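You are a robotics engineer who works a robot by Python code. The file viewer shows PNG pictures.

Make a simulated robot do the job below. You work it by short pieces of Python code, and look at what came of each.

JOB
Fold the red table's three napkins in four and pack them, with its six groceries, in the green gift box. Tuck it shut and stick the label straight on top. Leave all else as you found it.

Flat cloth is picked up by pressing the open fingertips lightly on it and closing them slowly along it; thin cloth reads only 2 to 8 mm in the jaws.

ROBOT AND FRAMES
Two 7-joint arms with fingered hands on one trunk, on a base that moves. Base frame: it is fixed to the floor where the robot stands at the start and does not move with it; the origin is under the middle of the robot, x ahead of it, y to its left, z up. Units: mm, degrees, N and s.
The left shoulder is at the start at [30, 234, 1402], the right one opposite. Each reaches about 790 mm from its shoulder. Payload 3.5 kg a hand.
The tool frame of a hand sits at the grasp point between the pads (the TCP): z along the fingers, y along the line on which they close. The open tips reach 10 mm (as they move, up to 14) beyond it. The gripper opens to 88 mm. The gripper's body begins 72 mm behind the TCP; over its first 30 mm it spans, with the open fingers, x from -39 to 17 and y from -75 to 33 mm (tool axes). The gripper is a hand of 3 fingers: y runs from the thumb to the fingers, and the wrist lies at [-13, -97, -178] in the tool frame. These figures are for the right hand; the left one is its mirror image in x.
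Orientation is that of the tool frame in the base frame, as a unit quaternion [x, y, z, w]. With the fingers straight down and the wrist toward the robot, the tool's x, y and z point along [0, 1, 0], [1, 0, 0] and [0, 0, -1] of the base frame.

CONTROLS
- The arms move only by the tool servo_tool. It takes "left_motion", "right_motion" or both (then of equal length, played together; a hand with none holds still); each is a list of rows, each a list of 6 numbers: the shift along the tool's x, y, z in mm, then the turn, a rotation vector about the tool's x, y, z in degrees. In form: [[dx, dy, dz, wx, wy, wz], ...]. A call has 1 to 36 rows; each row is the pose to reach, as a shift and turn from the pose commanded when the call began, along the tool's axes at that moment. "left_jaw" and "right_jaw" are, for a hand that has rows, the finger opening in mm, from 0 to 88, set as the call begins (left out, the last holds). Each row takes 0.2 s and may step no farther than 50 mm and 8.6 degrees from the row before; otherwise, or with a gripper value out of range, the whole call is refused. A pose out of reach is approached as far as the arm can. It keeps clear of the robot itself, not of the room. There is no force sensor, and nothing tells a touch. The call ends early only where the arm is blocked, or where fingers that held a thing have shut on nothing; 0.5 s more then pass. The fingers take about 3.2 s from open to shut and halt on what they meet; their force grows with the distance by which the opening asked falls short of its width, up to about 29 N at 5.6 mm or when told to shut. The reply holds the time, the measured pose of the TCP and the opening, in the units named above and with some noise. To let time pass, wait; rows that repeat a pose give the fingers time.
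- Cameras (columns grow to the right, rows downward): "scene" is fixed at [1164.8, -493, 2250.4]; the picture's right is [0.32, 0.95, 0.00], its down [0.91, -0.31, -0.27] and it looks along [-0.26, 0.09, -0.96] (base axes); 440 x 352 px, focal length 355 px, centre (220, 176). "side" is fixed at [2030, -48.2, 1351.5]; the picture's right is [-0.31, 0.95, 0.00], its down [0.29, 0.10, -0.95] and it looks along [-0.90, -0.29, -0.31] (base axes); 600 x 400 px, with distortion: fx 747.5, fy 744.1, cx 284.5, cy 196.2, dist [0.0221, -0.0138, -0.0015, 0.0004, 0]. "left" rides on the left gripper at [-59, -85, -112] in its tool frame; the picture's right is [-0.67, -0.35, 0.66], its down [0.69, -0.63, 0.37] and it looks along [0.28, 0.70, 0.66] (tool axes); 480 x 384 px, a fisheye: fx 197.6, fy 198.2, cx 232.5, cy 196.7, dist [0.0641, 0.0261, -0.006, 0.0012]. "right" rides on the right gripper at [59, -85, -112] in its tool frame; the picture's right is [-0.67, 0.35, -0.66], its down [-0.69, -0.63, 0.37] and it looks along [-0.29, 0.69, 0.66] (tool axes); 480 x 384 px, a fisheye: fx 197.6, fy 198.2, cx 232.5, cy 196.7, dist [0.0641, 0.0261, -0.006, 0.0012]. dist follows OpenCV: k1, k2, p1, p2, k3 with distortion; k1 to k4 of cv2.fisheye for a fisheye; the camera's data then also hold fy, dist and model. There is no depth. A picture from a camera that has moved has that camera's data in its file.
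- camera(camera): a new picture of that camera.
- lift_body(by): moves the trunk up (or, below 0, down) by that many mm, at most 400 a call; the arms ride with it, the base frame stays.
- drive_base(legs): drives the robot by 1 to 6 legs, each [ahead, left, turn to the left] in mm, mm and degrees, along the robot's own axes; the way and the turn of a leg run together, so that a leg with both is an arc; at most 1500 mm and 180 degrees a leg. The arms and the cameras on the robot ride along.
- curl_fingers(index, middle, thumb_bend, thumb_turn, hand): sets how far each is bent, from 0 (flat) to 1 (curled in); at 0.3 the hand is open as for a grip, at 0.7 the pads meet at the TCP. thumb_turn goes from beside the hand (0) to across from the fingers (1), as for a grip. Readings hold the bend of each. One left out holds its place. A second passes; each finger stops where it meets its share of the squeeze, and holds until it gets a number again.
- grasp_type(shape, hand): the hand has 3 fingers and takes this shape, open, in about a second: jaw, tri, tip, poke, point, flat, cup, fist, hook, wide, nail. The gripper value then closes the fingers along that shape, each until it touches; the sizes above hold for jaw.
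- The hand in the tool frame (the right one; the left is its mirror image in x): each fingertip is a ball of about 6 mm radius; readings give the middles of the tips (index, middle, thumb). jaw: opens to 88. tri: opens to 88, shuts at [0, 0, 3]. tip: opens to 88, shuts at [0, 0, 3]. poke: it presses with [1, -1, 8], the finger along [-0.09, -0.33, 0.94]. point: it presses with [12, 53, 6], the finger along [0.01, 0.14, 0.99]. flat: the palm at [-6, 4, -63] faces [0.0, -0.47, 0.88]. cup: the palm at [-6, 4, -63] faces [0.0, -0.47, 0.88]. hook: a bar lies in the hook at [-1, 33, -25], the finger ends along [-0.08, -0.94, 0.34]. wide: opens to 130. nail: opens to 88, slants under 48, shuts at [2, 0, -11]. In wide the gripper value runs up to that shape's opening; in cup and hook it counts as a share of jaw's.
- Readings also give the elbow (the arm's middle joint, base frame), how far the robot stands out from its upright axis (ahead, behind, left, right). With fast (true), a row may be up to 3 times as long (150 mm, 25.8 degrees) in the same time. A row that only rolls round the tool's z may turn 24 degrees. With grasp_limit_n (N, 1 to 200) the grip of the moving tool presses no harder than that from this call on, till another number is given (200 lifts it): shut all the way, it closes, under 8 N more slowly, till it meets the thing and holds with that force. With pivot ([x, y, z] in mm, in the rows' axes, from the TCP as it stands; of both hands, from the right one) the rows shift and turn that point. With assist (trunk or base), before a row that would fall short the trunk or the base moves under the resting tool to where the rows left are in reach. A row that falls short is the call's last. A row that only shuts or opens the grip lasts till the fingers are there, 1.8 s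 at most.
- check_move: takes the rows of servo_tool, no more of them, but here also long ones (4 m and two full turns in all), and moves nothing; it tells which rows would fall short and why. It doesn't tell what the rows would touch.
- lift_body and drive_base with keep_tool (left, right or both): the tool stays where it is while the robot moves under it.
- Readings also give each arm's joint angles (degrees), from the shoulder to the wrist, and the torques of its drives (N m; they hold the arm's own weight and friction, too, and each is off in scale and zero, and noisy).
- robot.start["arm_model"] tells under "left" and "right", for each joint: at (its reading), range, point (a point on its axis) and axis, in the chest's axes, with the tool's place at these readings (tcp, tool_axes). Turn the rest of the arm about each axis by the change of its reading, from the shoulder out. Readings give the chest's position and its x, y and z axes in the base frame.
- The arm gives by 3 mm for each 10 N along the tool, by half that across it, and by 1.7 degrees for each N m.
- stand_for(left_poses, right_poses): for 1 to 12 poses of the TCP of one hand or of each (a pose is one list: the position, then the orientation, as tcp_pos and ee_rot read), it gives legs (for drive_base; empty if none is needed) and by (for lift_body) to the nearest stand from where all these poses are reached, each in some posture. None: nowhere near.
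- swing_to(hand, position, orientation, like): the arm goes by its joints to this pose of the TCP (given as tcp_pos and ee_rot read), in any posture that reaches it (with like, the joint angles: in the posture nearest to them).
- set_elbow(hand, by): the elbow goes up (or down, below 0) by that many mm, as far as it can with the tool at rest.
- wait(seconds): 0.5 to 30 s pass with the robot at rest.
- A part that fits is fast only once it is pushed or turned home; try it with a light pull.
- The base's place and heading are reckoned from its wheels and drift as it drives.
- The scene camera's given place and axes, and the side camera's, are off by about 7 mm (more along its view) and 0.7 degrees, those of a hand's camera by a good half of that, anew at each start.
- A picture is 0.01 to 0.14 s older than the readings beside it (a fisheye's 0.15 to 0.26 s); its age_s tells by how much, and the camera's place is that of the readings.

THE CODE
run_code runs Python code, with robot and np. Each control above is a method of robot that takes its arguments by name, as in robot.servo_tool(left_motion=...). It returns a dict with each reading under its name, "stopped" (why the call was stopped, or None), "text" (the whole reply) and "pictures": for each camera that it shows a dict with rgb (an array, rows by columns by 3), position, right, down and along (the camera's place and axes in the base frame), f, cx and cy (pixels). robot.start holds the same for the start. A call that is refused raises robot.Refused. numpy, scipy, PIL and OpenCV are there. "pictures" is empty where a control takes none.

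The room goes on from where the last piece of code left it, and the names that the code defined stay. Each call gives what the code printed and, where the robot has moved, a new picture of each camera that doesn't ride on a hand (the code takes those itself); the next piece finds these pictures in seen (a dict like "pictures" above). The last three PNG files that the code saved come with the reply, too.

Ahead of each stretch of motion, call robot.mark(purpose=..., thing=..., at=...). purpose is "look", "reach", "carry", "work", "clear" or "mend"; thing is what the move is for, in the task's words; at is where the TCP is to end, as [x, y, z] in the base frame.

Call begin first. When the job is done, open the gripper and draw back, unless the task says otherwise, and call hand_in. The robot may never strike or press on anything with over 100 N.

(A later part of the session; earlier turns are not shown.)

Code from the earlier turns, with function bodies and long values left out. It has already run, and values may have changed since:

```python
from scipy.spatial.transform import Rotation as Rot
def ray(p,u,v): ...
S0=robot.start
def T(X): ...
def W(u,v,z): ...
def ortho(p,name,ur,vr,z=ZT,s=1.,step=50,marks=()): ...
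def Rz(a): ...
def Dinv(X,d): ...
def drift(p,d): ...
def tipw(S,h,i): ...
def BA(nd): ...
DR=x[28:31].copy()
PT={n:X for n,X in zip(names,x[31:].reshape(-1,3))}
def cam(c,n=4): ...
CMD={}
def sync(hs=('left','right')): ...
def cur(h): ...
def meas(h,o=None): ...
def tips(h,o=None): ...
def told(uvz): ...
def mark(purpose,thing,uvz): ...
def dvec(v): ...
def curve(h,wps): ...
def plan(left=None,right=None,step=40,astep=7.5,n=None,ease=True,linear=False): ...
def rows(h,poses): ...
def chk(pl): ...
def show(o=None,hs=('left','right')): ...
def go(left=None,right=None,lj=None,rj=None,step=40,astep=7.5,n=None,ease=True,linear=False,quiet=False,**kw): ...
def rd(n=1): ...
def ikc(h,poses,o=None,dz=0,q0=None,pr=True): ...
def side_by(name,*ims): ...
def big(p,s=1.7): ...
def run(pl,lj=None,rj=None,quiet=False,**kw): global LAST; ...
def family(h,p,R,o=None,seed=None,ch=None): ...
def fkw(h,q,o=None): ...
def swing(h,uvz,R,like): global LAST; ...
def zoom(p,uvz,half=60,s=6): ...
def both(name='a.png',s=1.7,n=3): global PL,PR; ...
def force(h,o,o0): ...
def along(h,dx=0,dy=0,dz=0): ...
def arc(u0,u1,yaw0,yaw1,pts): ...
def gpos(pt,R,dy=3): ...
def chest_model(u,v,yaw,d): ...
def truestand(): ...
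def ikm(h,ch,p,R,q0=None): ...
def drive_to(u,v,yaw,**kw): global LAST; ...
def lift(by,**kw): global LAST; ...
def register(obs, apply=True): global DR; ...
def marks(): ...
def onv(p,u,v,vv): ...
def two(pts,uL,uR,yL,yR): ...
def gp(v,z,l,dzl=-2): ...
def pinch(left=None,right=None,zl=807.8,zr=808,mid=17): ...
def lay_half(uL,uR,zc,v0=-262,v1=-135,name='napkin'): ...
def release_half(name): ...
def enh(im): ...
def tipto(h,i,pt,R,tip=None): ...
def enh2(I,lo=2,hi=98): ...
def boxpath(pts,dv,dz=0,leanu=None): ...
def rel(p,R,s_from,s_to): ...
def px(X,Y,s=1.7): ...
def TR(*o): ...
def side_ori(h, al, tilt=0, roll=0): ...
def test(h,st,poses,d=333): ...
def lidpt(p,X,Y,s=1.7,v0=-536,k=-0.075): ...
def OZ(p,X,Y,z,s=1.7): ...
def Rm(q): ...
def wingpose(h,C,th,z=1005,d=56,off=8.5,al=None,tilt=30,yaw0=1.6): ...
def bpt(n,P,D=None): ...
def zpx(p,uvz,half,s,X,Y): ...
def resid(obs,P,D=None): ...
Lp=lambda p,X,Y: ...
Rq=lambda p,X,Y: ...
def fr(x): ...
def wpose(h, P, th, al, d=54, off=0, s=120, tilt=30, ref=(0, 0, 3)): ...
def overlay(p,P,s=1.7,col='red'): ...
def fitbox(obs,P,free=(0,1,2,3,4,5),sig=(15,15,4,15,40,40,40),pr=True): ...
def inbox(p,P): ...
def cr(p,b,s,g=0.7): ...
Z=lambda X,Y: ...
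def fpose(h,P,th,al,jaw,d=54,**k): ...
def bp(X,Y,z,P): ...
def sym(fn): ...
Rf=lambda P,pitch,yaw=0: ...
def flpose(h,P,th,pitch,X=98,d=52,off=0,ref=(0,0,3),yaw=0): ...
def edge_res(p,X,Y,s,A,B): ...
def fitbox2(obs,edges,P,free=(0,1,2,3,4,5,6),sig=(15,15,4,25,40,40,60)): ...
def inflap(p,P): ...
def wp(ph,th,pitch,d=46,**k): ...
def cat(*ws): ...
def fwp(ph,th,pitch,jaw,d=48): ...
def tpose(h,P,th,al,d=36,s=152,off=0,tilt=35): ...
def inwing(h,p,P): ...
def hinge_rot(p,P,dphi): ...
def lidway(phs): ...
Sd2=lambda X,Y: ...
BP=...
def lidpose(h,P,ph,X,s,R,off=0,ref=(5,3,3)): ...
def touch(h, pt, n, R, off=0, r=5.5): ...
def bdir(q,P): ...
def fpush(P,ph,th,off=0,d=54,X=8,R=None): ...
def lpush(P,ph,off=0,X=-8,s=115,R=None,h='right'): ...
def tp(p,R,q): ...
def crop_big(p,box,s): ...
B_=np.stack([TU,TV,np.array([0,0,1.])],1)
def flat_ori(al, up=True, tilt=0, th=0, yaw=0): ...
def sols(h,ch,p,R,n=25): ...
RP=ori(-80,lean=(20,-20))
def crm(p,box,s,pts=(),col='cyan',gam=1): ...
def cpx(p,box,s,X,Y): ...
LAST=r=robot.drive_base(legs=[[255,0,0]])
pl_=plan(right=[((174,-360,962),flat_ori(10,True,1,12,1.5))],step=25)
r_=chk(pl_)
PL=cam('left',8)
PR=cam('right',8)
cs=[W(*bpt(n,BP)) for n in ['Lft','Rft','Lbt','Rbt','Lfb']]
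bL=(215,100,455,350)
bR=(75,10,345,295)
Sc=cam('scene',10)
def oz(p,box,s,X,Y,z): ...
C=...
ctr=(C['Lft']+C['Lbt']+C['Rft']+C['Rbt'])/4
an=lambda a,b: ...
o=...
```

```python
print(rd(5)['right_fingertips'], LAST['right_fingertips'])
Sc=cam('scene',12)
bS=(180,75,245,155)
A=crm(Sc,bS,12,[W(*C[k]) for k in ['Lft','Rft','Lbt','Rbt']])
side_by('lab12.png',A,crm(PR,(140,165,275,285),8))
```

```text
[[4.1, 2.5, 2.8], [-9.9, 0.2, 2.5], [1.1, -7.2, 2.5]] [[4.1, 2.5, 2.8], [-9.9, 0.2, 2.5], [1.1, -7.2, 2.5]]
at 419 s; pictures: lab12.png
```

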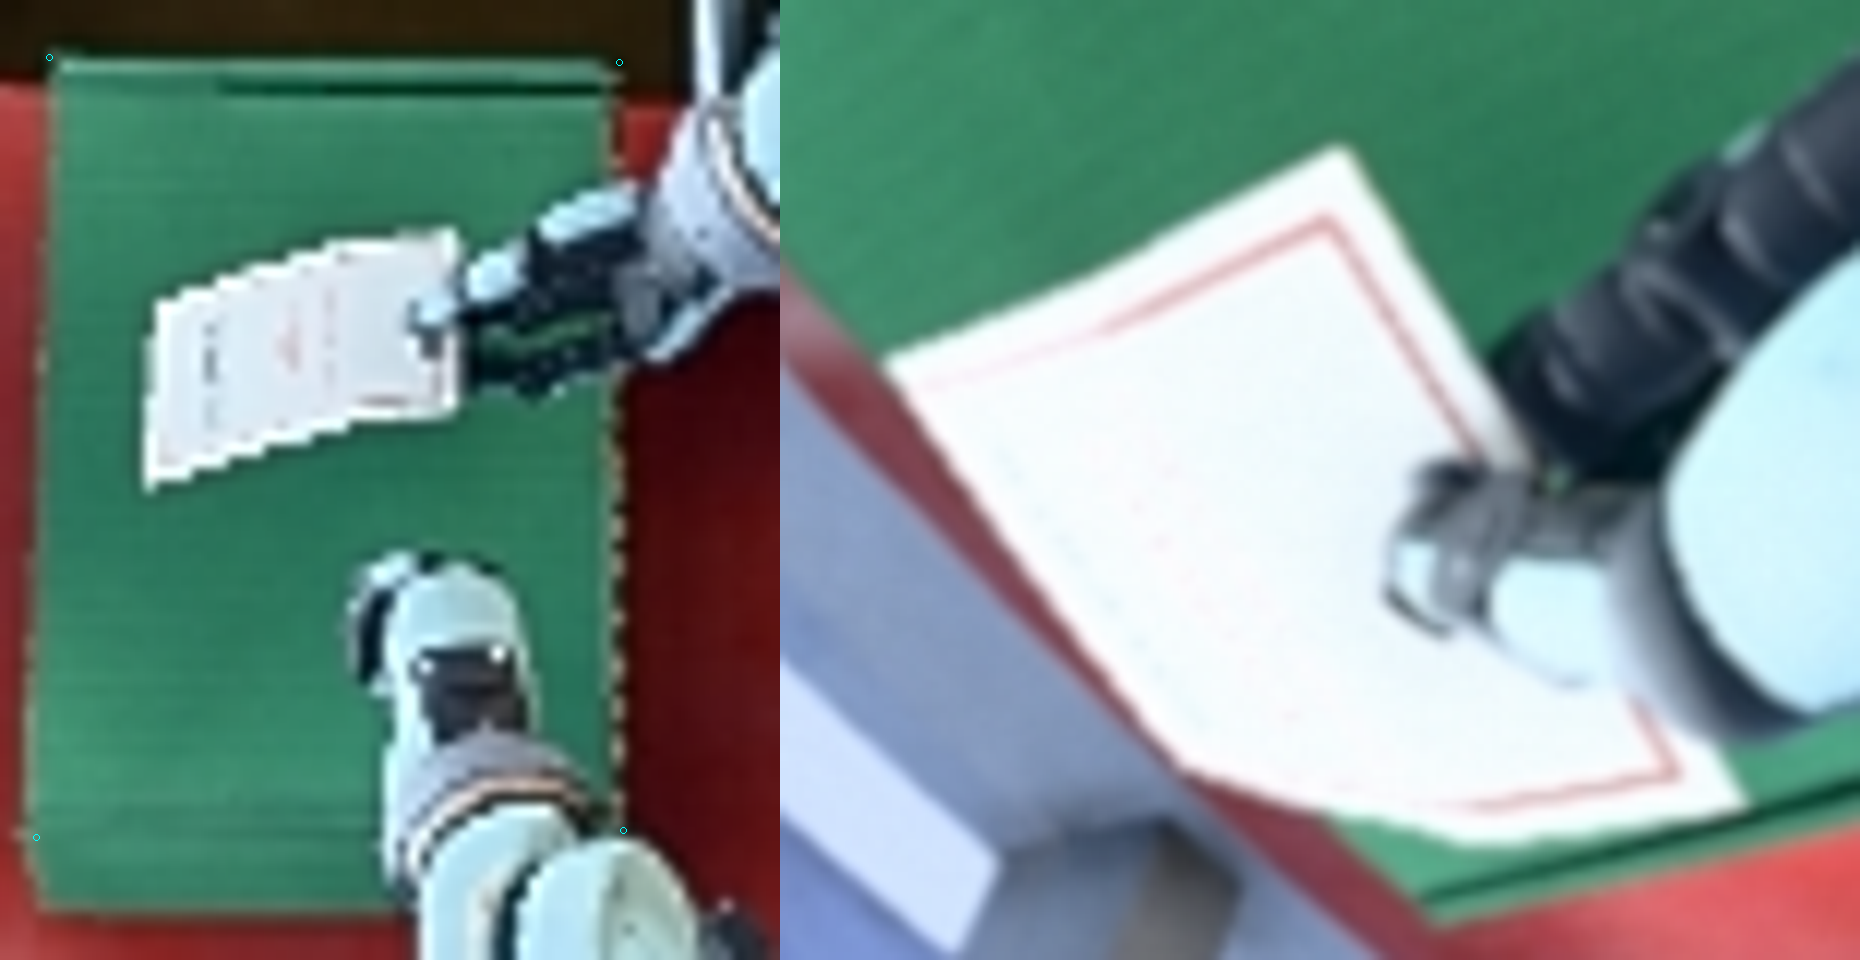

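```python
bR2=(140,165,275,285)
Lc={}
for n,(a,b) in {'f-':((158,301),(103,360)),'f+':((145,492),(402,767)),'n-':((459,230),(563,145)),'n+':((458,412),(970,805))}.items():
    Lc[n],e=TR(cpx(Sc,bS,12,*a),cpx(PR,bR2,8,*b)); print(n,Lc[n],e)
def edge(a,b): d=b-a; return 'len %.1f yaw %.1f rise %.1f mid %s'%(np.linalg.norm(d),np.degrees(np.arctan2(d[1],d[0])),np.degrees(np.arcsin(d[2]/np.linalg.norm(d))),np.round((a+b)/2,1))
print('far',edge(Lc['f-'],Lc['f+'])); print('near',edge(Lc['n-'],Lc['n+'])); print(meas('right')[0])
```

```text
f- [ 147.1 -459.7  920.1] [0.3, 0.3]
f+ [ 225.1 -459.6  932.2] [0.9, 0.9]
n- [ 137.7 -354.6  956.5] [0.3, 0.3]
n+ [ 214.  -352.4  973.4] [0.2, 0.2]
far len 78.9 yaw 0.1 rise 8.8 mid [ 186.1 -459.6  926.2]
near len 78.2 yaw 1.7 rise 12.5 mid [ 175.8 -353.5  965. ]
[ 175.08834002 -360.24125699  962.2       ]
at 419 s; pictures: none, as the robot has not moved
```

```python
pc,Rc_=cur('right'); pm=meas('right')[0]
d=(Lc['f+']-Lc['f-'])+(Lc['n+']-Lc['n-']); d/=np.linalg.norm(d); yb=np.radians(1.5); dt=np.array([np.cos(yb),np.sin(yb),0])
ax=np.cross(d,dt); Q=Rot.from_rotvec(ax/np.linalg.norm(ax)*np.arccos(d@dt)).as_matrix()
L2={k:Q@(v-pm) for k,v in Lc.items()}; fm=(L2['f-']+L2['f+'])/2; nm=(L2['n-']+L2['n+'])/2
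print('far mid rel',np.round(fm,1),'near',np.round(nm,1),'centre-line yaw %.1f'%(np.degrees(np.arctan2(nm[1]-fm[1],nm[0]-fm[0]))-90))
LC=np.array([180.3,-399.5]); FE=np.array([LC[0]+57*np.sin(yb),LC[1]-57*np.cos(yb),884.5])
R1=B_@Q@B_.T@Rc_; p1=FE+[0,0,9]-fm-(pm-pc)*0.5
print(np.round(p1,1))
pl_=plan(left=[((308,-432,952),RP)],right=[(p1,R1)],n=8); r_=chk(pl_)
if 'every row is in reach' in r_['text']:
    mark('carry','label',p1)
    run(pl_)
    PL=cam('left',6); PR=cam('right',6); Sc=cam('scene',10); print(LAST['right_fingertips'])
    side_by('lab13.png',crm(Sc,bS,12,[W(*C[k]) for k in ['Lft','Rft','Lbt','Rbt']]),crm(PR,bR2,8))
    big(PL,2.5).save('lab14.png')
```

```text
far mid rel [  5.3 -99.5 -37.1] near [1.2 6.8 2.5] centre-line yaw 2.2
[ 175.9 -356.9  930.5]
CHECK {'left': 8, 'right': 8} every row is in reach
left fingertips at the last pose, as now bent (base frame): [[602.0, -406.0, 950.0], [603.0, -421.0, 953.0], [609.0, -414.0, 950.0]]
right fingertips at the last pose, as now bent (base frame): [[506.0, -297.0, 928.0], [520.0, -299.0, 928.0], [510.0, -299.0, 937.0]]
t 421.1 rows 8 trunk [-123.0, 332.0]
left tcp [ 308.1 -431.8  951.9] err [ 0.1  0.2 -0.1] rot err 0.1 w 0.0 tipz [944.  946.5 943.7] elbow [ 612. -129. 1038.] q [ 90.  61. -57.  78. 138. -54. -46.]
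right tcp [ 176.1 -357.7  930.3] err [ 0.1 -0.9 -0.2] rot err 0.2 w 0.0 tipz [921.8 922.8 930.7] elbow [-104. -153. 1035.] q [  98.   39.  -65.  107.   88. -112.  -76.]
[[4.1, 2.5, 2.8], [-9.1, -0.6, 3.1], [1.1, -7.2, 2.5]]
at 421 s; pictures: scene, side, lab13.png, lab14.png
```

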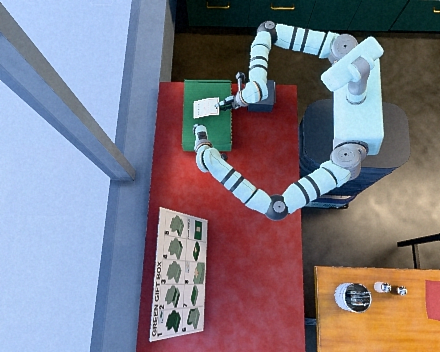

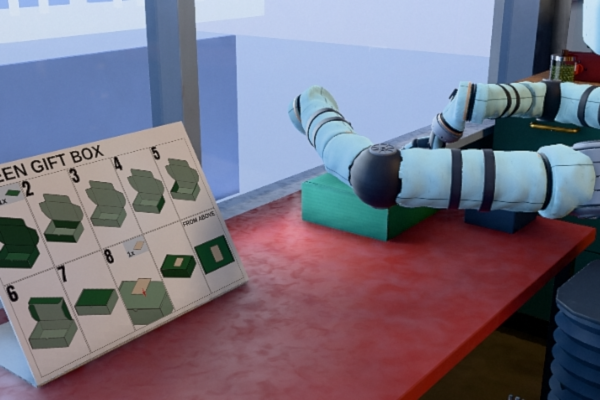

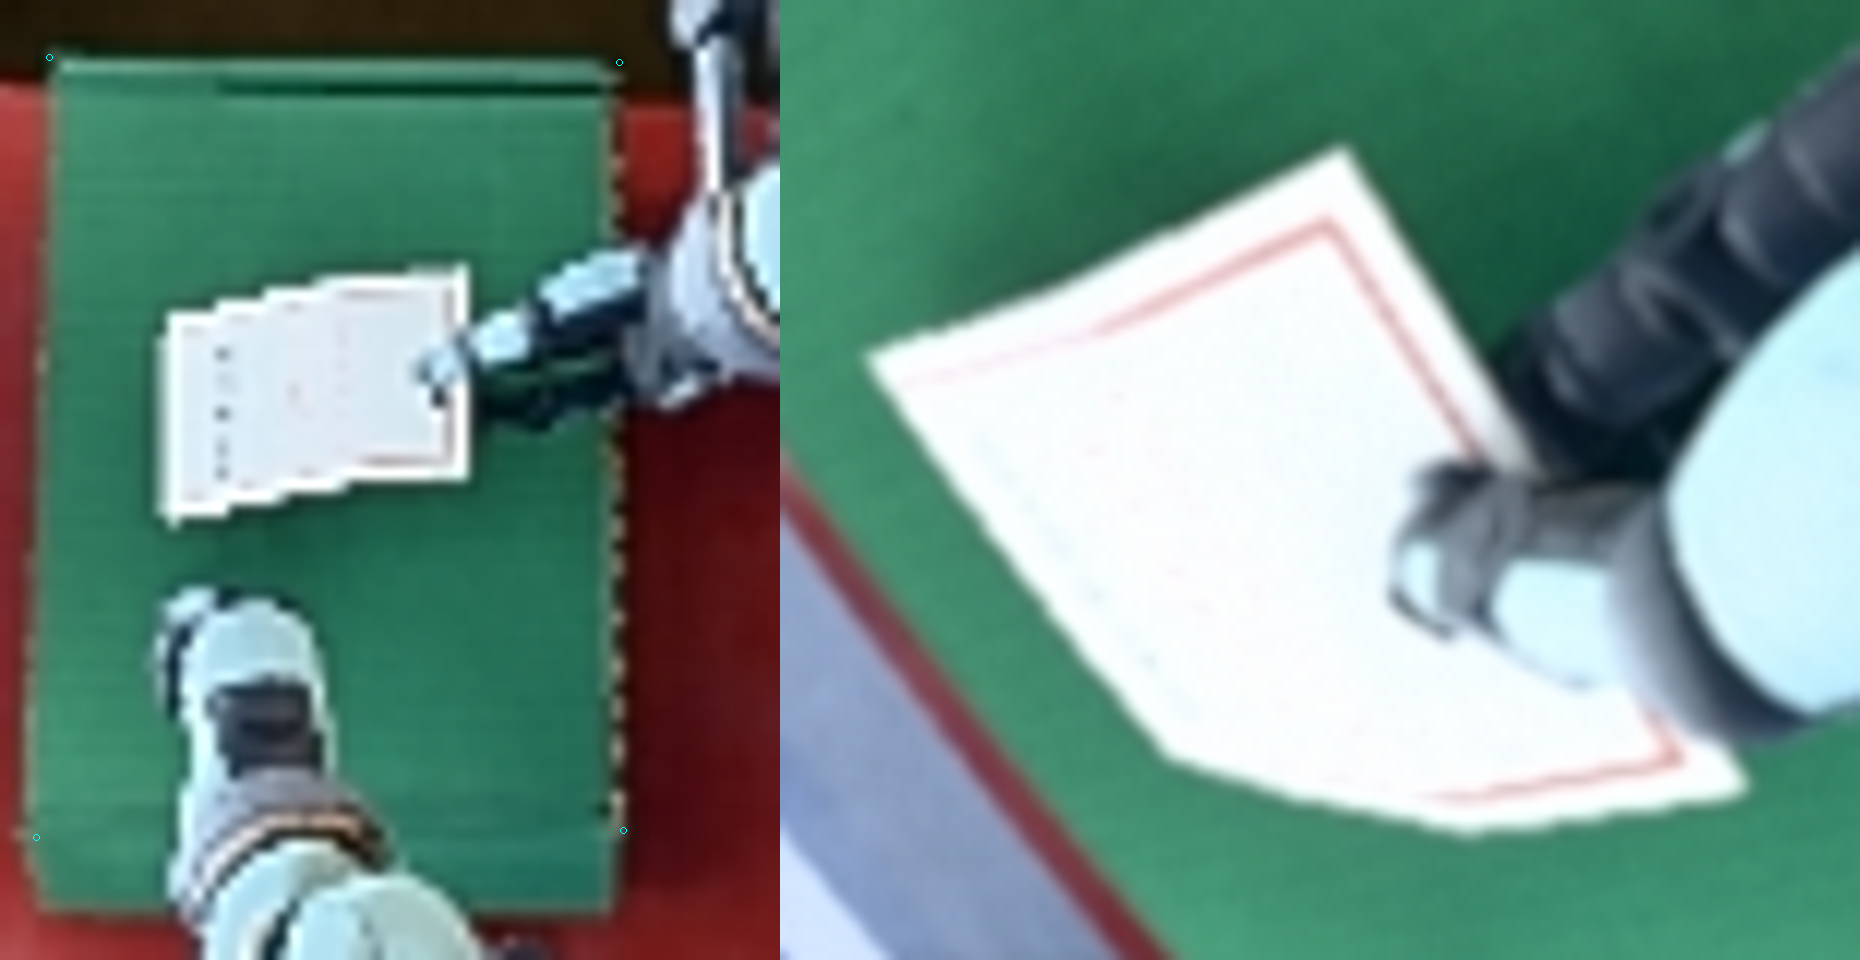

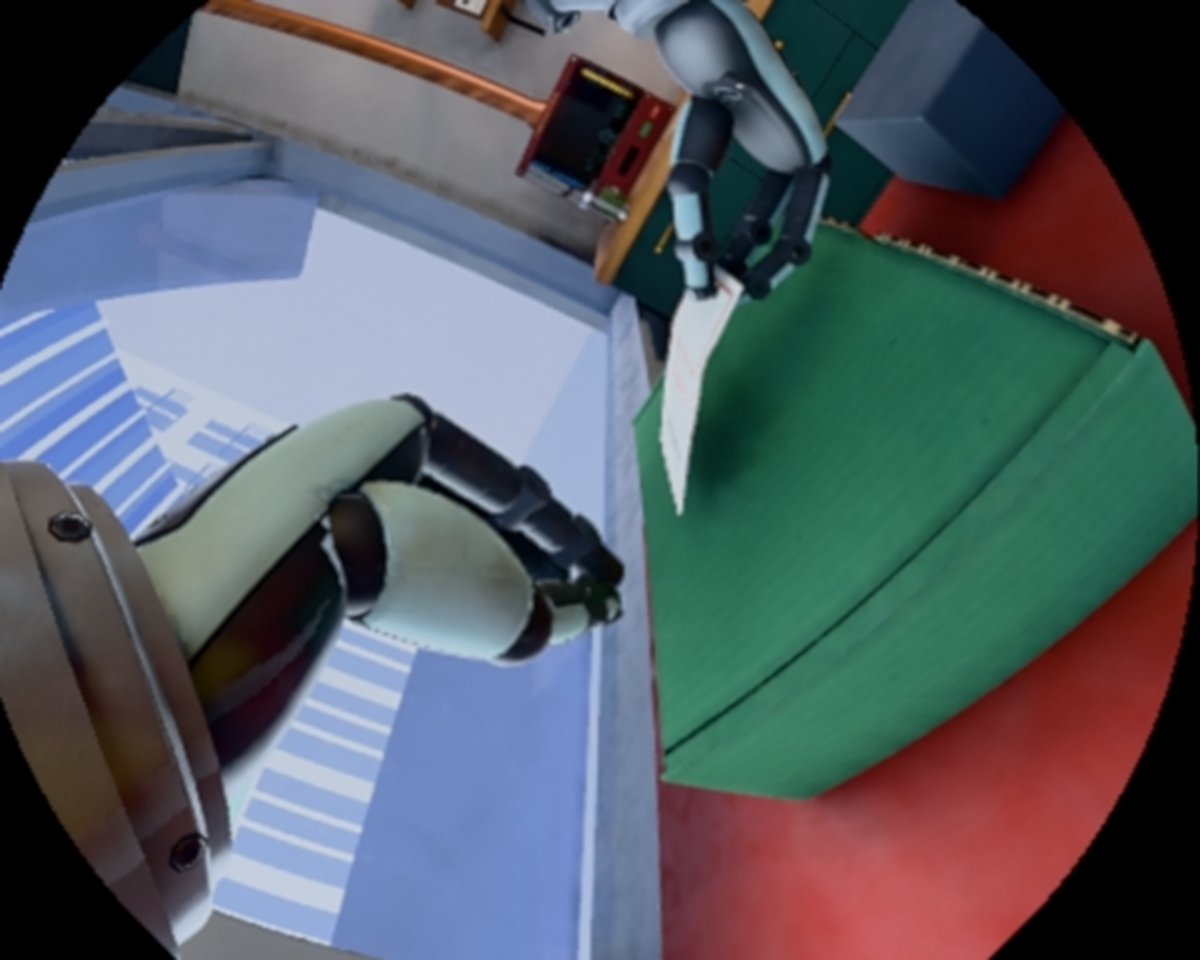

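```python
obsL={'f-':(660,437),'f+':(681,516),'n+':(743,288)}
for n,(a,b) in {'f-':((166,316),(83,356)),'f+':((163,523),(389,757)),'n-':((470,266),(565,146)),'n+':((467,481),(970,790))}.items():
    Lc[n],e=TR(cpx(Sc,bS,12,*a),cpx(PR,bR2,8,*b)); print(n,Lc[n],e, TR((PL,*obsL[n],2.5),cpx(PR,bR2,8,*b)) if n in obsL else '')
print('far',edge(Lc['f-'],Lc['f+'])); print('near',edge(Lc['n-'],Lc['n+'])); print(meas('right')[0],'target far',FE)
print([np.round(OZ(PL,X,Y,885,2.5),1) for X,Y in [(1147,342),(663,779),(637,424)]])
```

```text
f- [ 140.4 -459.   896.6] [0.2, 0.2] (array([ 140.2, -458. ,  897.4]), [0.2, 0.2])
f+ [ 218.4 -456.7  893.7] [0.6, 0.6] (array([ 217.5, -455.7,  894.1]), [0.8, 0.8])
n- [ 138.1 -351.4  933. ] [0.0, 0.0] 
n+ [ 217.7 -350.1  930.1] [0.2, 0.2] (array([ 215.8, -349. ,  932.3]), [0.1, 0.1])
far len 78.1 yaw 1.7 rise -2.1 mid [ 179.4 -457.8  895.2]
near len 79.7 yaw 0.9 rise -2.1 mid [ 177.9 -350.8  931.6]
[ 176.06996509 -357.73598012  930.3       ] target far [ 181.79208605 -456.48046752  884.5       ]
[array([ 325.5, -293.7,  885. ]), array([ 332. , -497.5,  885. ]), array([  46.8, -500.1,  885. ])]
at 421 s; pictures: none, as the robot has not moved
```

```python
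pc,Rc_=cur('right')
def rot_t(R,rv): return B_@Rot.from_rotvec(np.radians(rv)).as_matrix()@B_.T@R
R2=rot_t(Rc_,[0,-1.5,0.3]); axl=np.array([np.cos(yb),np.sin(yb),0])
pt_=pc+[1.2,0.8,-11.5]
R3=rot_t(R2,axl*17); tipoff=np.array([0,-2.5,3.]); piv=pt_+dvec(R2@tipoff)
p3=piv+[0,0.8,-5]-dvec(R3@tipoff)
print(np.round(pt_,1),np.round(p3,1))
pin=lambda u,v,off,z=884.0: touch('left',(u,v,z),np.array([0,0,1.]),RP,off)
a=plan(left=[((255,-441,938),RP)],right=[(pt_,R2)],n=4)
hold=dict(CMD)
CMD['left']=(told((255,-441,938)),Rz(-DR[2])@RP); CMD['right']=(told(pt_),Rz(-DR[2])@R2)
b=plan(left=[((205,-445,922),RP),pin(181.5,-446,16)],right=[(p3,R3)],n=6)
CMD.update(hold)
pl_={h:a[h]+b[h] for h in a}; r_=chk(pl_)
if 'every row is in reach' in r_['text']:
    mark('carry','label',p3)
    run(pl_)
    PL=cam('left',6); PR=cam('right',6); print(LAST['right_fingertips'])
    side_by('lab15.png',big(PL,2),crm(PR,(120,150,290,310),5))
```

```text
[ 177.1 -356.1  919. ] [ 177.1 -354.9  915.1]
CHECK {'left': 10, 'right': 10} every row is in reach
left fingertips at the last pose, as now bent (base frame): [[482.0, -373.0, 906.0], [483.0, -388.0, 909.0], [489.0, -380.0, 905.0]]
right fingertips at the last pose, as now bent (base frame): [[508.0, -295.0, 912.0], [521.0, -298.0, 913.0], [511.0, -299.0, 920.0]]
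t 423.4 rows 10 trunk [-123.0, 332.0]
left tcp [ 182.9 -443.6  907.7] err [-0.3 -0.4 -0. ] rot err 0.1 w 0.0 tipz [899.8 902.3 898.9] elbow [ 527. -168. 1022.] q [ 94.  44. -64.  70. 126. -42. -42.]
right tcp [ 177.4 -355.2  914.6] err [ 0.2 -0.3 -0.5] rot err 0.2 w 0.0 tipz [905.3 907.  913.9] elbow [ -94. -155. 1046.] q [ 101.   37.  -63.   96.  106. -112.  -83.]
[[4.1, 2.5, 2.8], [-9.1, -0.6, 3.1], [-0.2, -7.5, 2.2]]
at 423 s; pictures: scene, side, lab15.png
```

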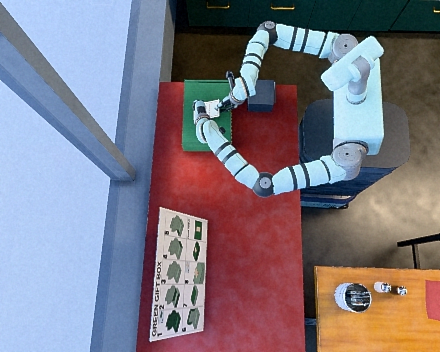

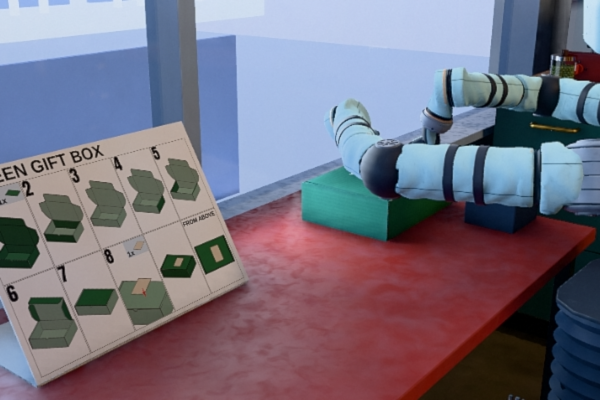

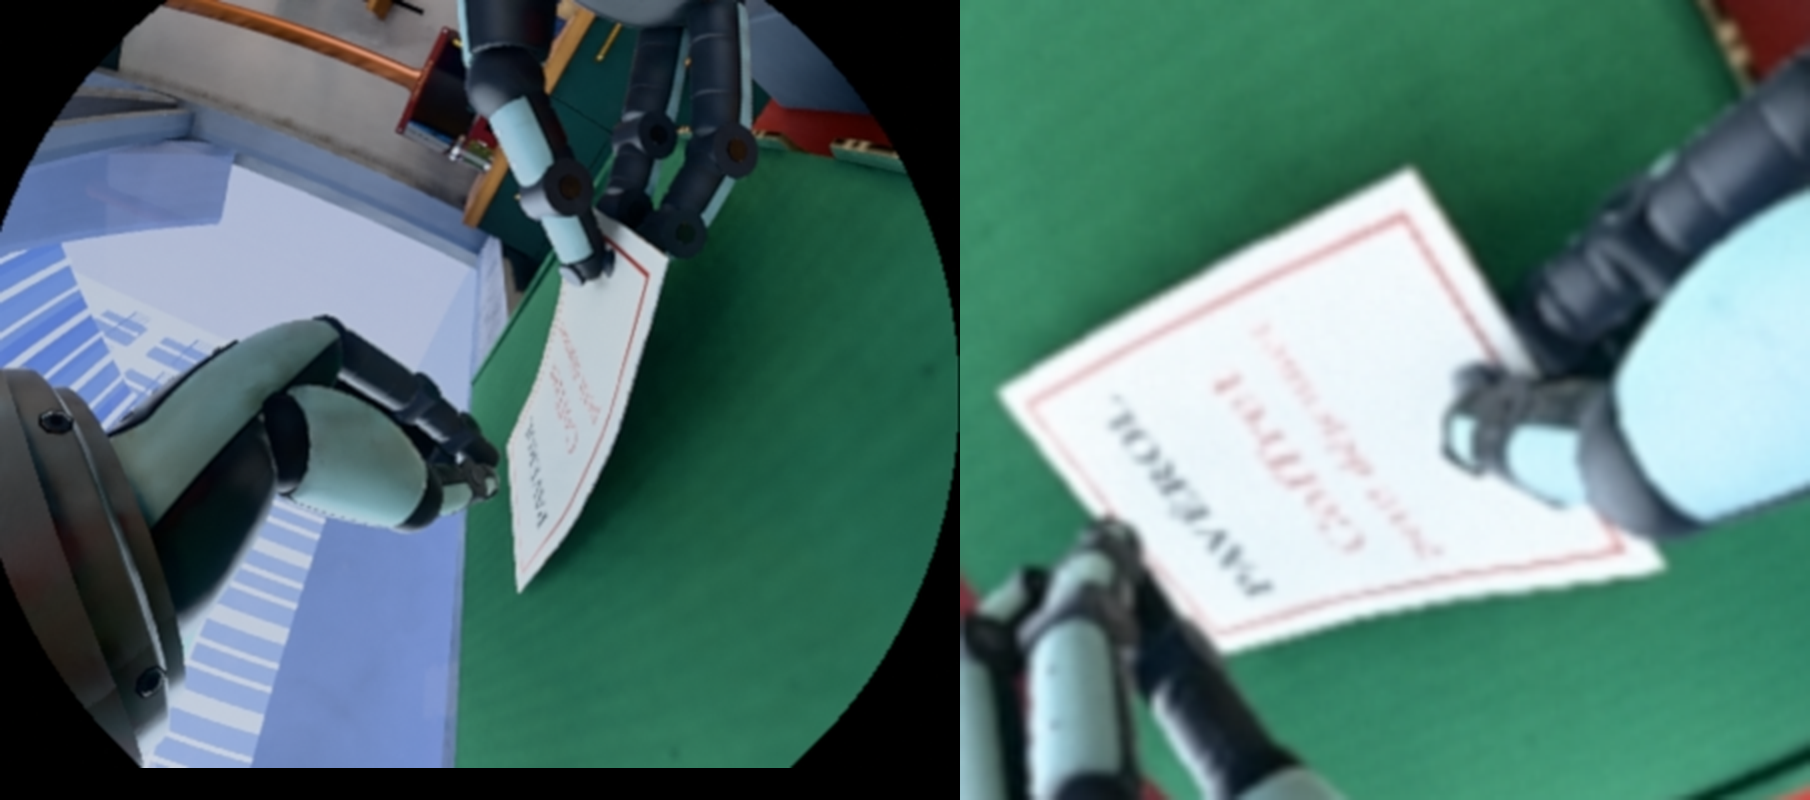

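```python
bR3=(120,150,290,310)
for n,(a,b) in {'f-':((508,444),(38,392)),'f+':((520,594),(264,655)),'n+':((668,259),(708,567))}.items():
    Lc[n],e=TR((PL,*a,2),cpx(PR,bR3,5,*b)); print(n,Lc[n],e)
print('far',edge(Lc['f-'],Lc['f+']), 'n- at z', [np.round(oz(PR,bR3,5,452,164,z),1) for z in (918,921)])
print(tips('left'))
```

```text
f- [ 143.7 -459.   883. ] [0.4, 0.4]
f+ [ 221.7 -454.6  882.6] [0.3, 0.3]
n+ [ 217.7 -347.2  918.6] [0.0, 0.0]
far len 78.1 yaw 3.2 rise -0.3 mid [ 182.7 -456.8  882.8] n- at z [array([ 139.1, -349.8,  918. ]), array([ 138.6, -349.1,  921. ])]
[[ 176.26093726 -440.30625229  905.78300233]
 [ 181.85093981 -454.17429653  908.2506369 ]
 [ 184.7613634  -444.18749576  904.94711683]]
at 423 s; pictures: none, as the robot has not moved
```

```python
pc,Rc_=cur('right'); R4=rot_t(Rc_,[0,0,-1.1]); p4=pc+[2.0,0.1,0]
o0=rd(3)
mark('work','label',pin(181.5,-445,-2,883)[0])
pl_={'left':[pin(181.5,-445.5,o_,883) for o_ in (14,10,6,2,-1,-2)],'right':[((pc+p4)/2,rot_t(Rc_,[0,0,-.55]))]+[(p4,R4)]*5}
run(pl_)
print(force('left',rd(3),o0))
PL=cam('left',6); PR=cam('right',6)
side_by('lab16.png',big(PL,2),crm(PR,bR3,5))
```

```text
t 425.0 rows 6 trunk [-123.0, 332.0]
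left tcp [ 183.5 -442.3  893.2] err [0.  0.6 3.9] rot err 0.2 w 0.0 tipz [884.5 887.6 886.3] elbow [ 528. -167. 1015.] q [ 93.  44. -66.  70. 126. -40. -44.]
right tcp [ 179.6 -354.6  914.5] err [ 0.5  0.2 -0.6] rot err 0.3 w 0.0 tipz [905.2 906.9 913.8] elbow [ -90. -156. 1047.] q [ 101.   37.  -64.   95.  106. -112.  -82.]
[2.9 2.5 8.3]
at 425 s; pictures: scene, side, lab16.png
```

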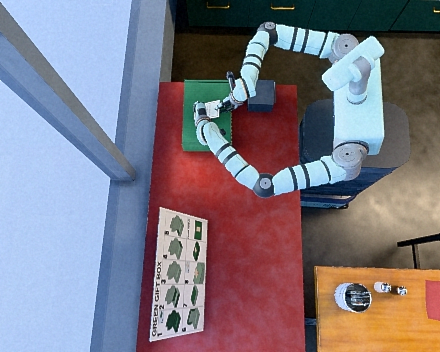

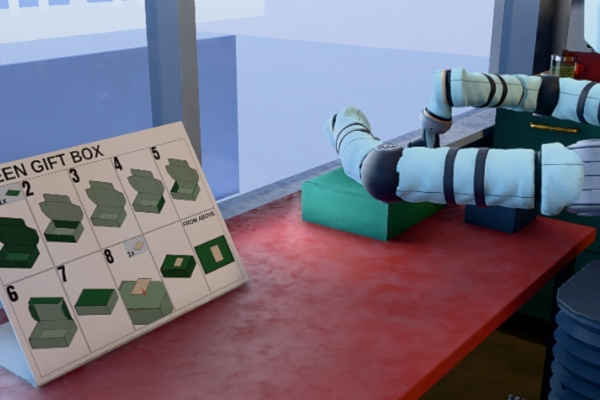

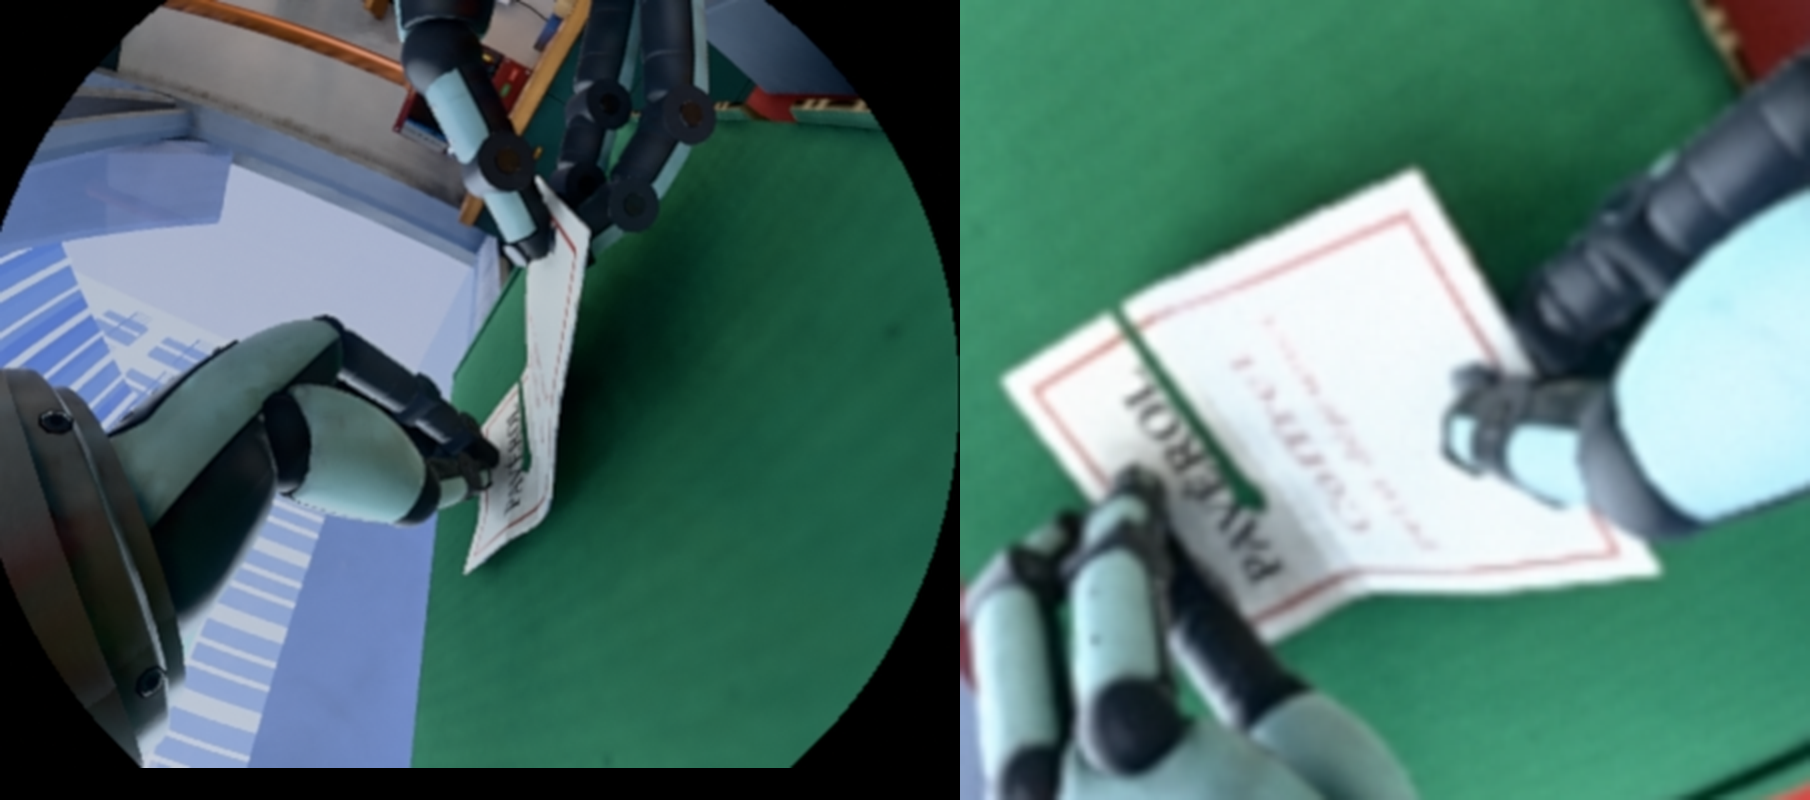

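```python
pc,Rc_=cur('right'); pl0=cur('left')[0]
mark('clear','label',pc+[0,32,4])
lp=(pl0+[0,0,2.0],RP)
pl_={'left':[lp]*9,'right':[(pc+[0,dv,dz],Rc_) for dv,dz in [(0.5,0),(1,0),(1.5,0),(2,0),(4,0),(10,0.5),(18,1.5),(26,3),(32,4)]]}
run(pl_,rj=16)
print(force('left',rd(3),o0))
PL=cam('left',6); PR=cam('right',6)
side_by('lab17.png',big(PL,2),crm(PR,(110,130,290,310),5))
```

```text
t 427.3 rows 9 trunk [-123.0, 332.0]
left tcp [ 182.7 -442.6  893.6] err [-0.8  0.2  2.3] rot err 0.2 w 0.0 tipz [884.3 888.  886.7] elbow [ 527. -167. 1015.] q [ 93.  44. -66.  70. 126. -40. -44.]
right tcp [ 179.  -322.9  919.2] err [-0.1 -0.1  0.1] rot err 0.1 w 17.1 tipz [900.8 898.8 924.7] elbow [ -99. -154. 1054.] q [ 102.   39.  -64.  103.  109. -114.  -74.]
[1.2 0.2 4.6]
at 427 s; pictures: scene, side, lab17.png
```

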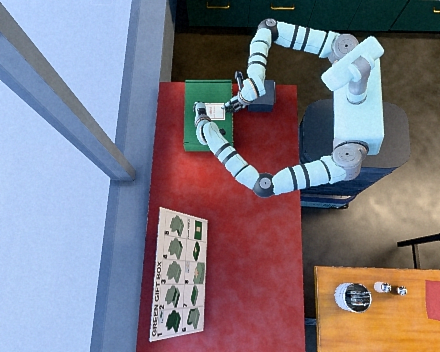

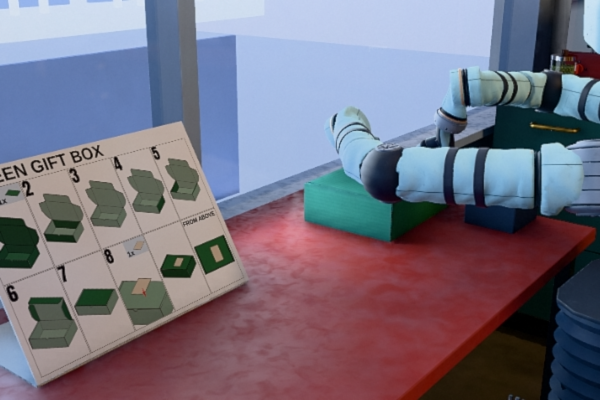

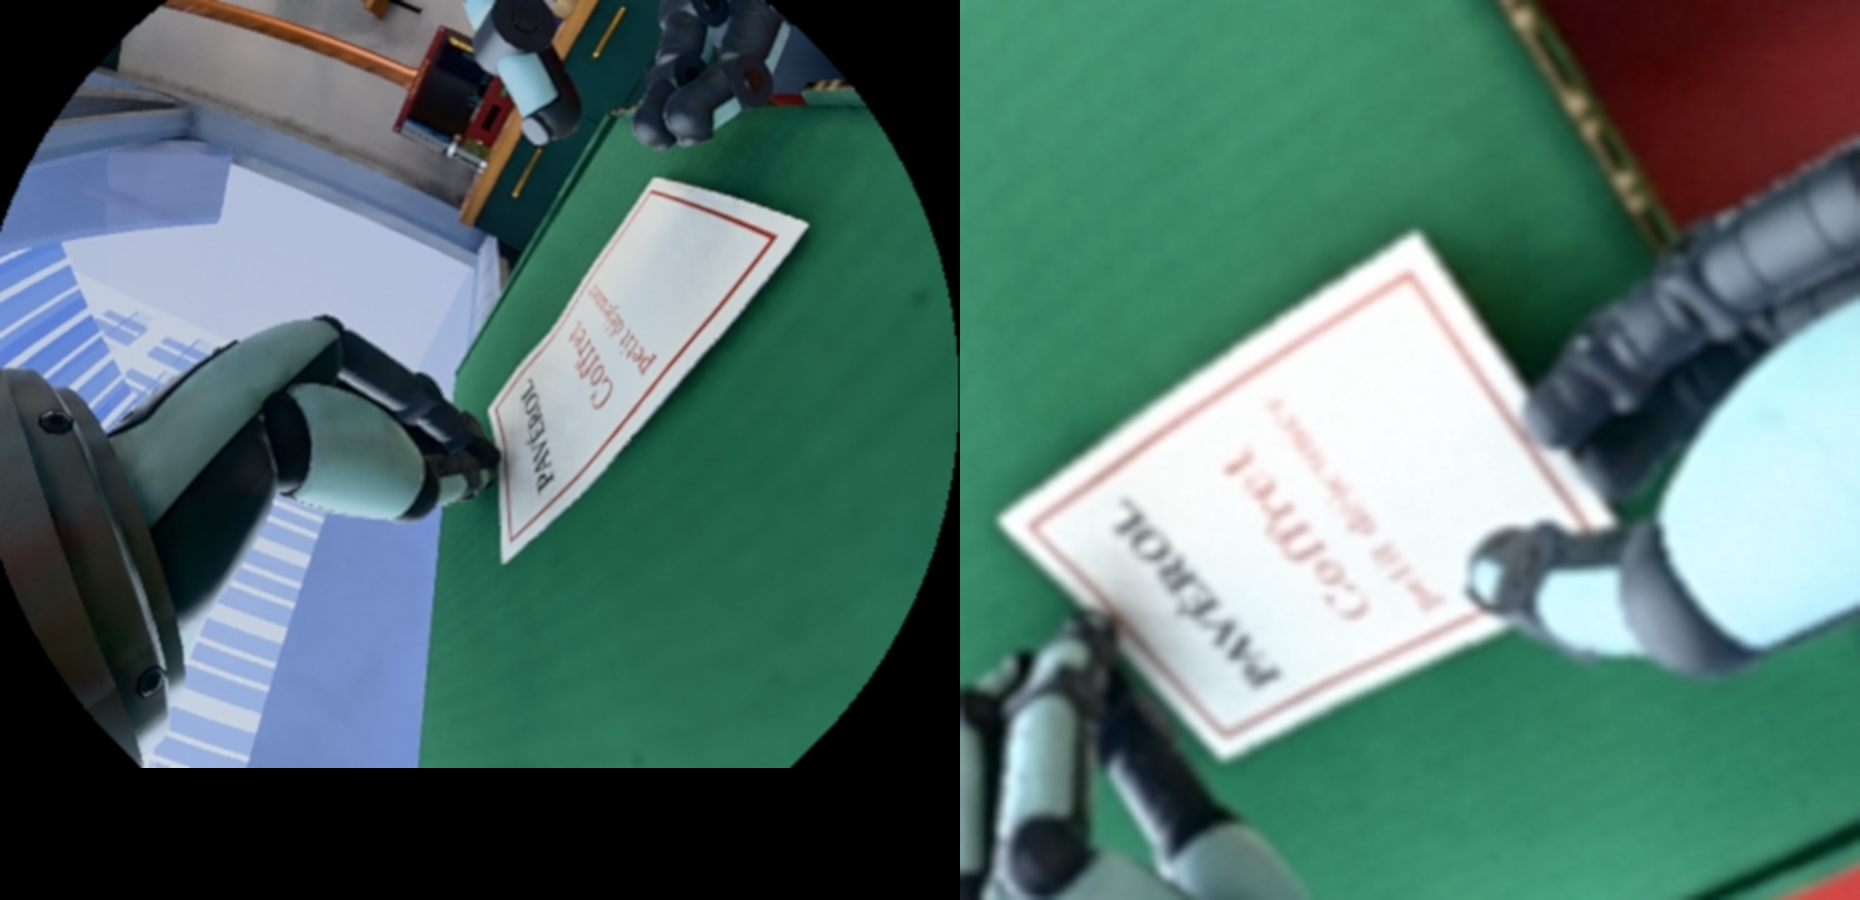

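```python
bR4=(110,130,290,310)
for n,(a,b) in {'f-':((488,409),(36,517)),'f+':((503,565),(264,762)),'n-':((654,177),(459,229))}.items():
    Lc[n],e=TR((PL,*a,2),cpx(PR,bR4,5,*b)); print(n,Lc[n],e)
Lc['n+']=OZ(PL,810,223,883,2); print(Lc['n+'])
print('far',edge(Lc['f-'],Lc['f+'])); print('near',edge(Lc['n-'],Lc['n+']))
print('orig', [np.round(T(PT[k]),1) for k in ['boxFFt','boxFNt','boxBFt']])
Sc=cam('scene',10)
ortho(Sc,'lab18.png',(0,360),(-540,-240),z=885,s=3,step=50,marks=[C[k] for k in ['Lft','Rft','Lbt','Rbt']])
crm(PR,(60,0,400,340),3,[W(*C[k]) for k in ['Lft','Rft','Lbt','Rbt']]).save('lab19.png')
```

```text
f- [ 142.3 -443.8  886.9] [0.4, 0.4]
f+ [ 220.5 -439.9  883.1] [0.1, 0.1]
n- [ 137.5 -328.7  883. ] [0.6, 0.6]
[ 215.5 -324.3  883. ]
far len 78.4 yaw 2.9 rise -2.8 mid [ 181.4 -441.8  885. ]
near len 78.1 yaw 3.2 rise 0.0 mid [ 176.5 -326.5  883. ]
orig [array([ 314.1, -327.6,  885.4]), array([  20.5, -335.3,  885.3]), array([ 325. , -529.5,  887.4])]
at 427 s; pictures: lab18.png, lab19.png
```

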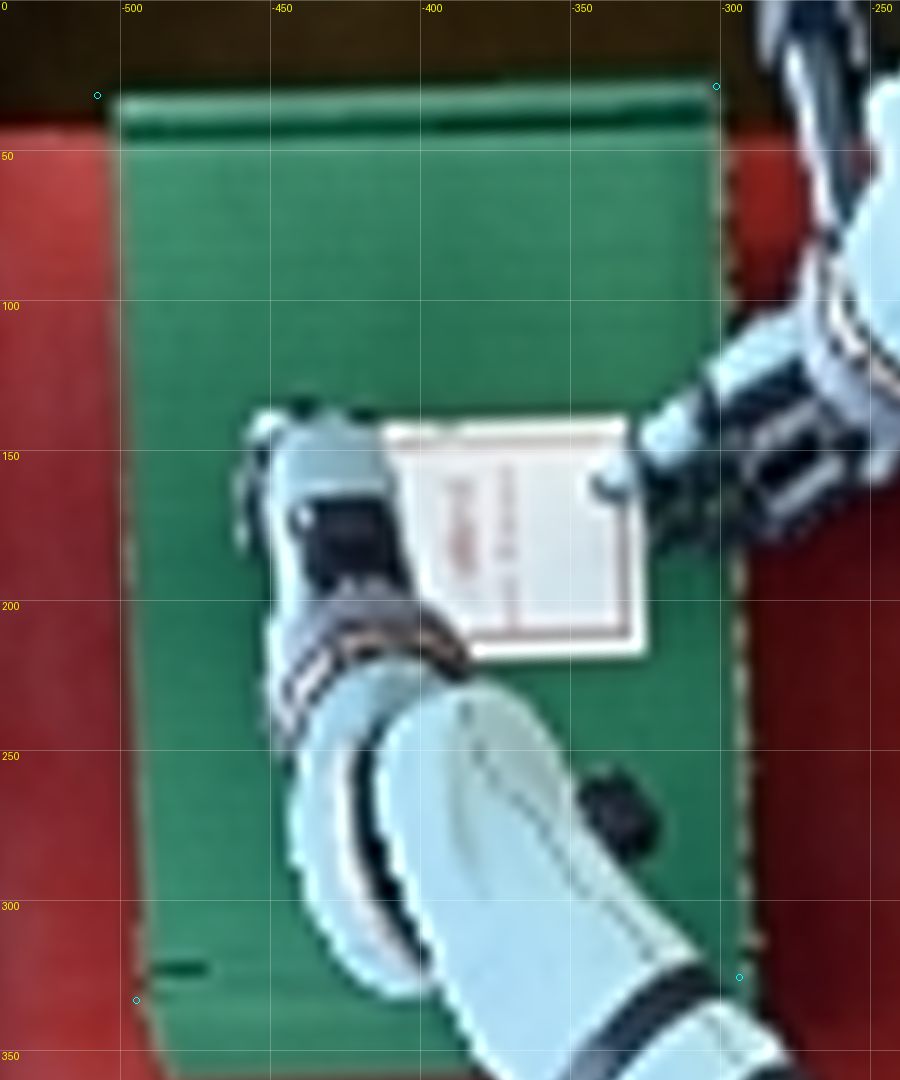

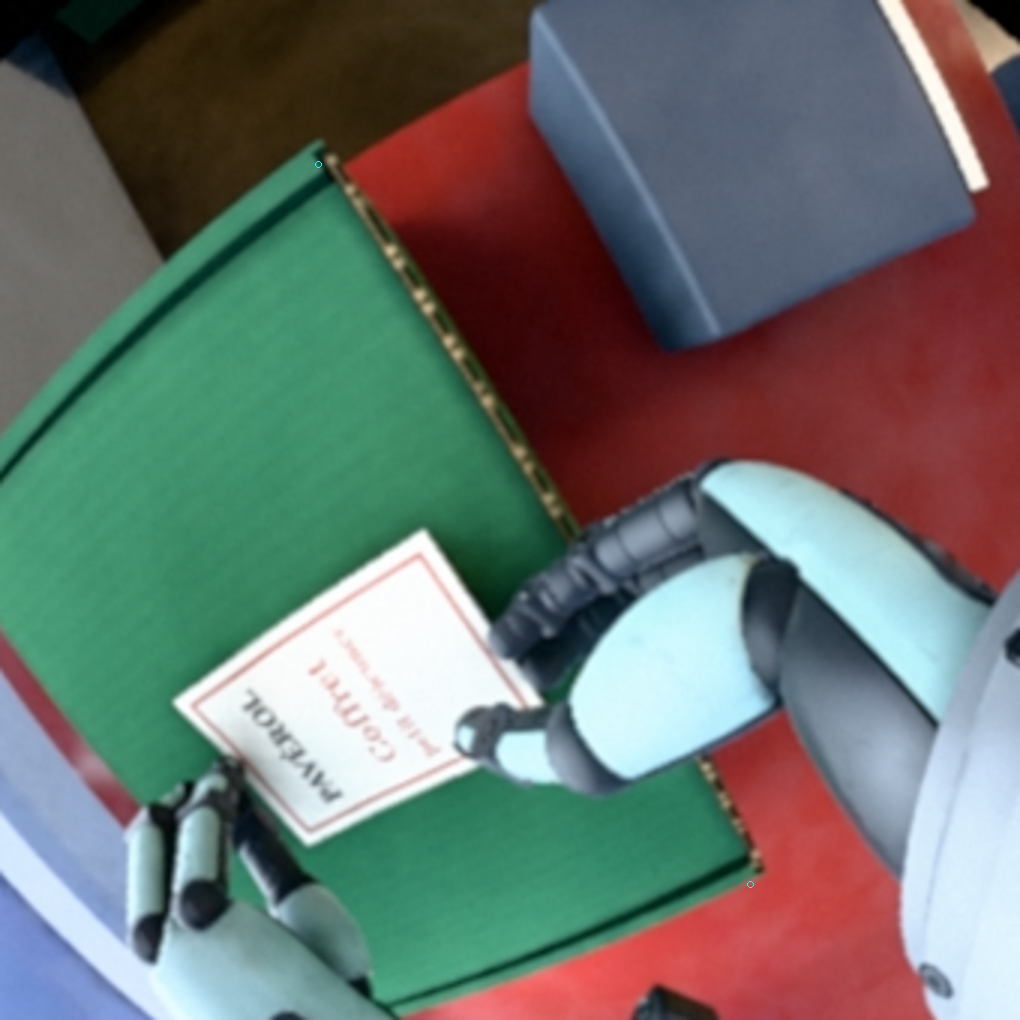

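```python
pc,Rc_=cur('right'); pl0=cur('left')[0]; print(pl0, pin(181.5,-445,0,883)[0])
def lp(u,v,z): return (np.array([u,v,z],float),RP)
mark('work','label',(182,-432,892))
L=[lp(183.4,-441,897),lp(183,-436,902),lp(182.5,-428,903),lp(182,-422.5,899),lp(182,-422,895),lp(182,-422,892.3),lp(182,-422,892),lp(182.1,-425,892),lp(182.2,-429,892),lp(182.4,-433,892)]
Rr=plan(right=[(pc+[-25,22,25],Rc_),(pc+[-75,25,50],Rc_)],n=10)['right']
pl_={'left':L,'right':Rr}; r_=chk(pl_)
if 'every row is in reach' in r_['text']:
    run(pl_); print(force('left',rd(3),o0))
    PL=cam('left',6); PR=cam('right',6)
    side_by('lab20.png',big(PL,2),big(PR,2))
```

```text
[ 183.45711438 -442.89451894  891.25486875] [ 184.48236848 -442.66695989  891.85722199]
CHECK {'left': 10, 'right': 10} every row is in reach
left fingertips at the last pose, as now bent (base frame): [[484.0, -362.0, 889.0], [486.0, -377.0, 893.0], [488.0, -369.0, 892.0]]
right fingertips at the last pose, as now bent (base frame): [[459.0, -210.0, 957.0], [473.0, -211.0, 955.0], [464.0, -224.0, 981.0]]
t 430.5 rows 10 trunk [-123.0, 332.0]
left tcp [ 181.4 -432.8  893.3] err [-1.   0.2  1.3] rot err 0.2 w 0.0 tipz [884.4 888.4 887.6] elbow [ 535. -166. 1017.] q [ 93.  45. -66.  74. 124. -39. -41.]
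right tcp [ 104.4 -298.7  969.4] err [ 0.3 -0.8  0.3] rot err 0.2 w 17.1 tipz [951.  949.  974.9] elbow [-169. -122. 1090.] q [ 104.   55.  -60.  114.  120. -116.  -76.]
[3.  1.  4.5]
at 431 s; pictures: scene, side, lab20.png
```

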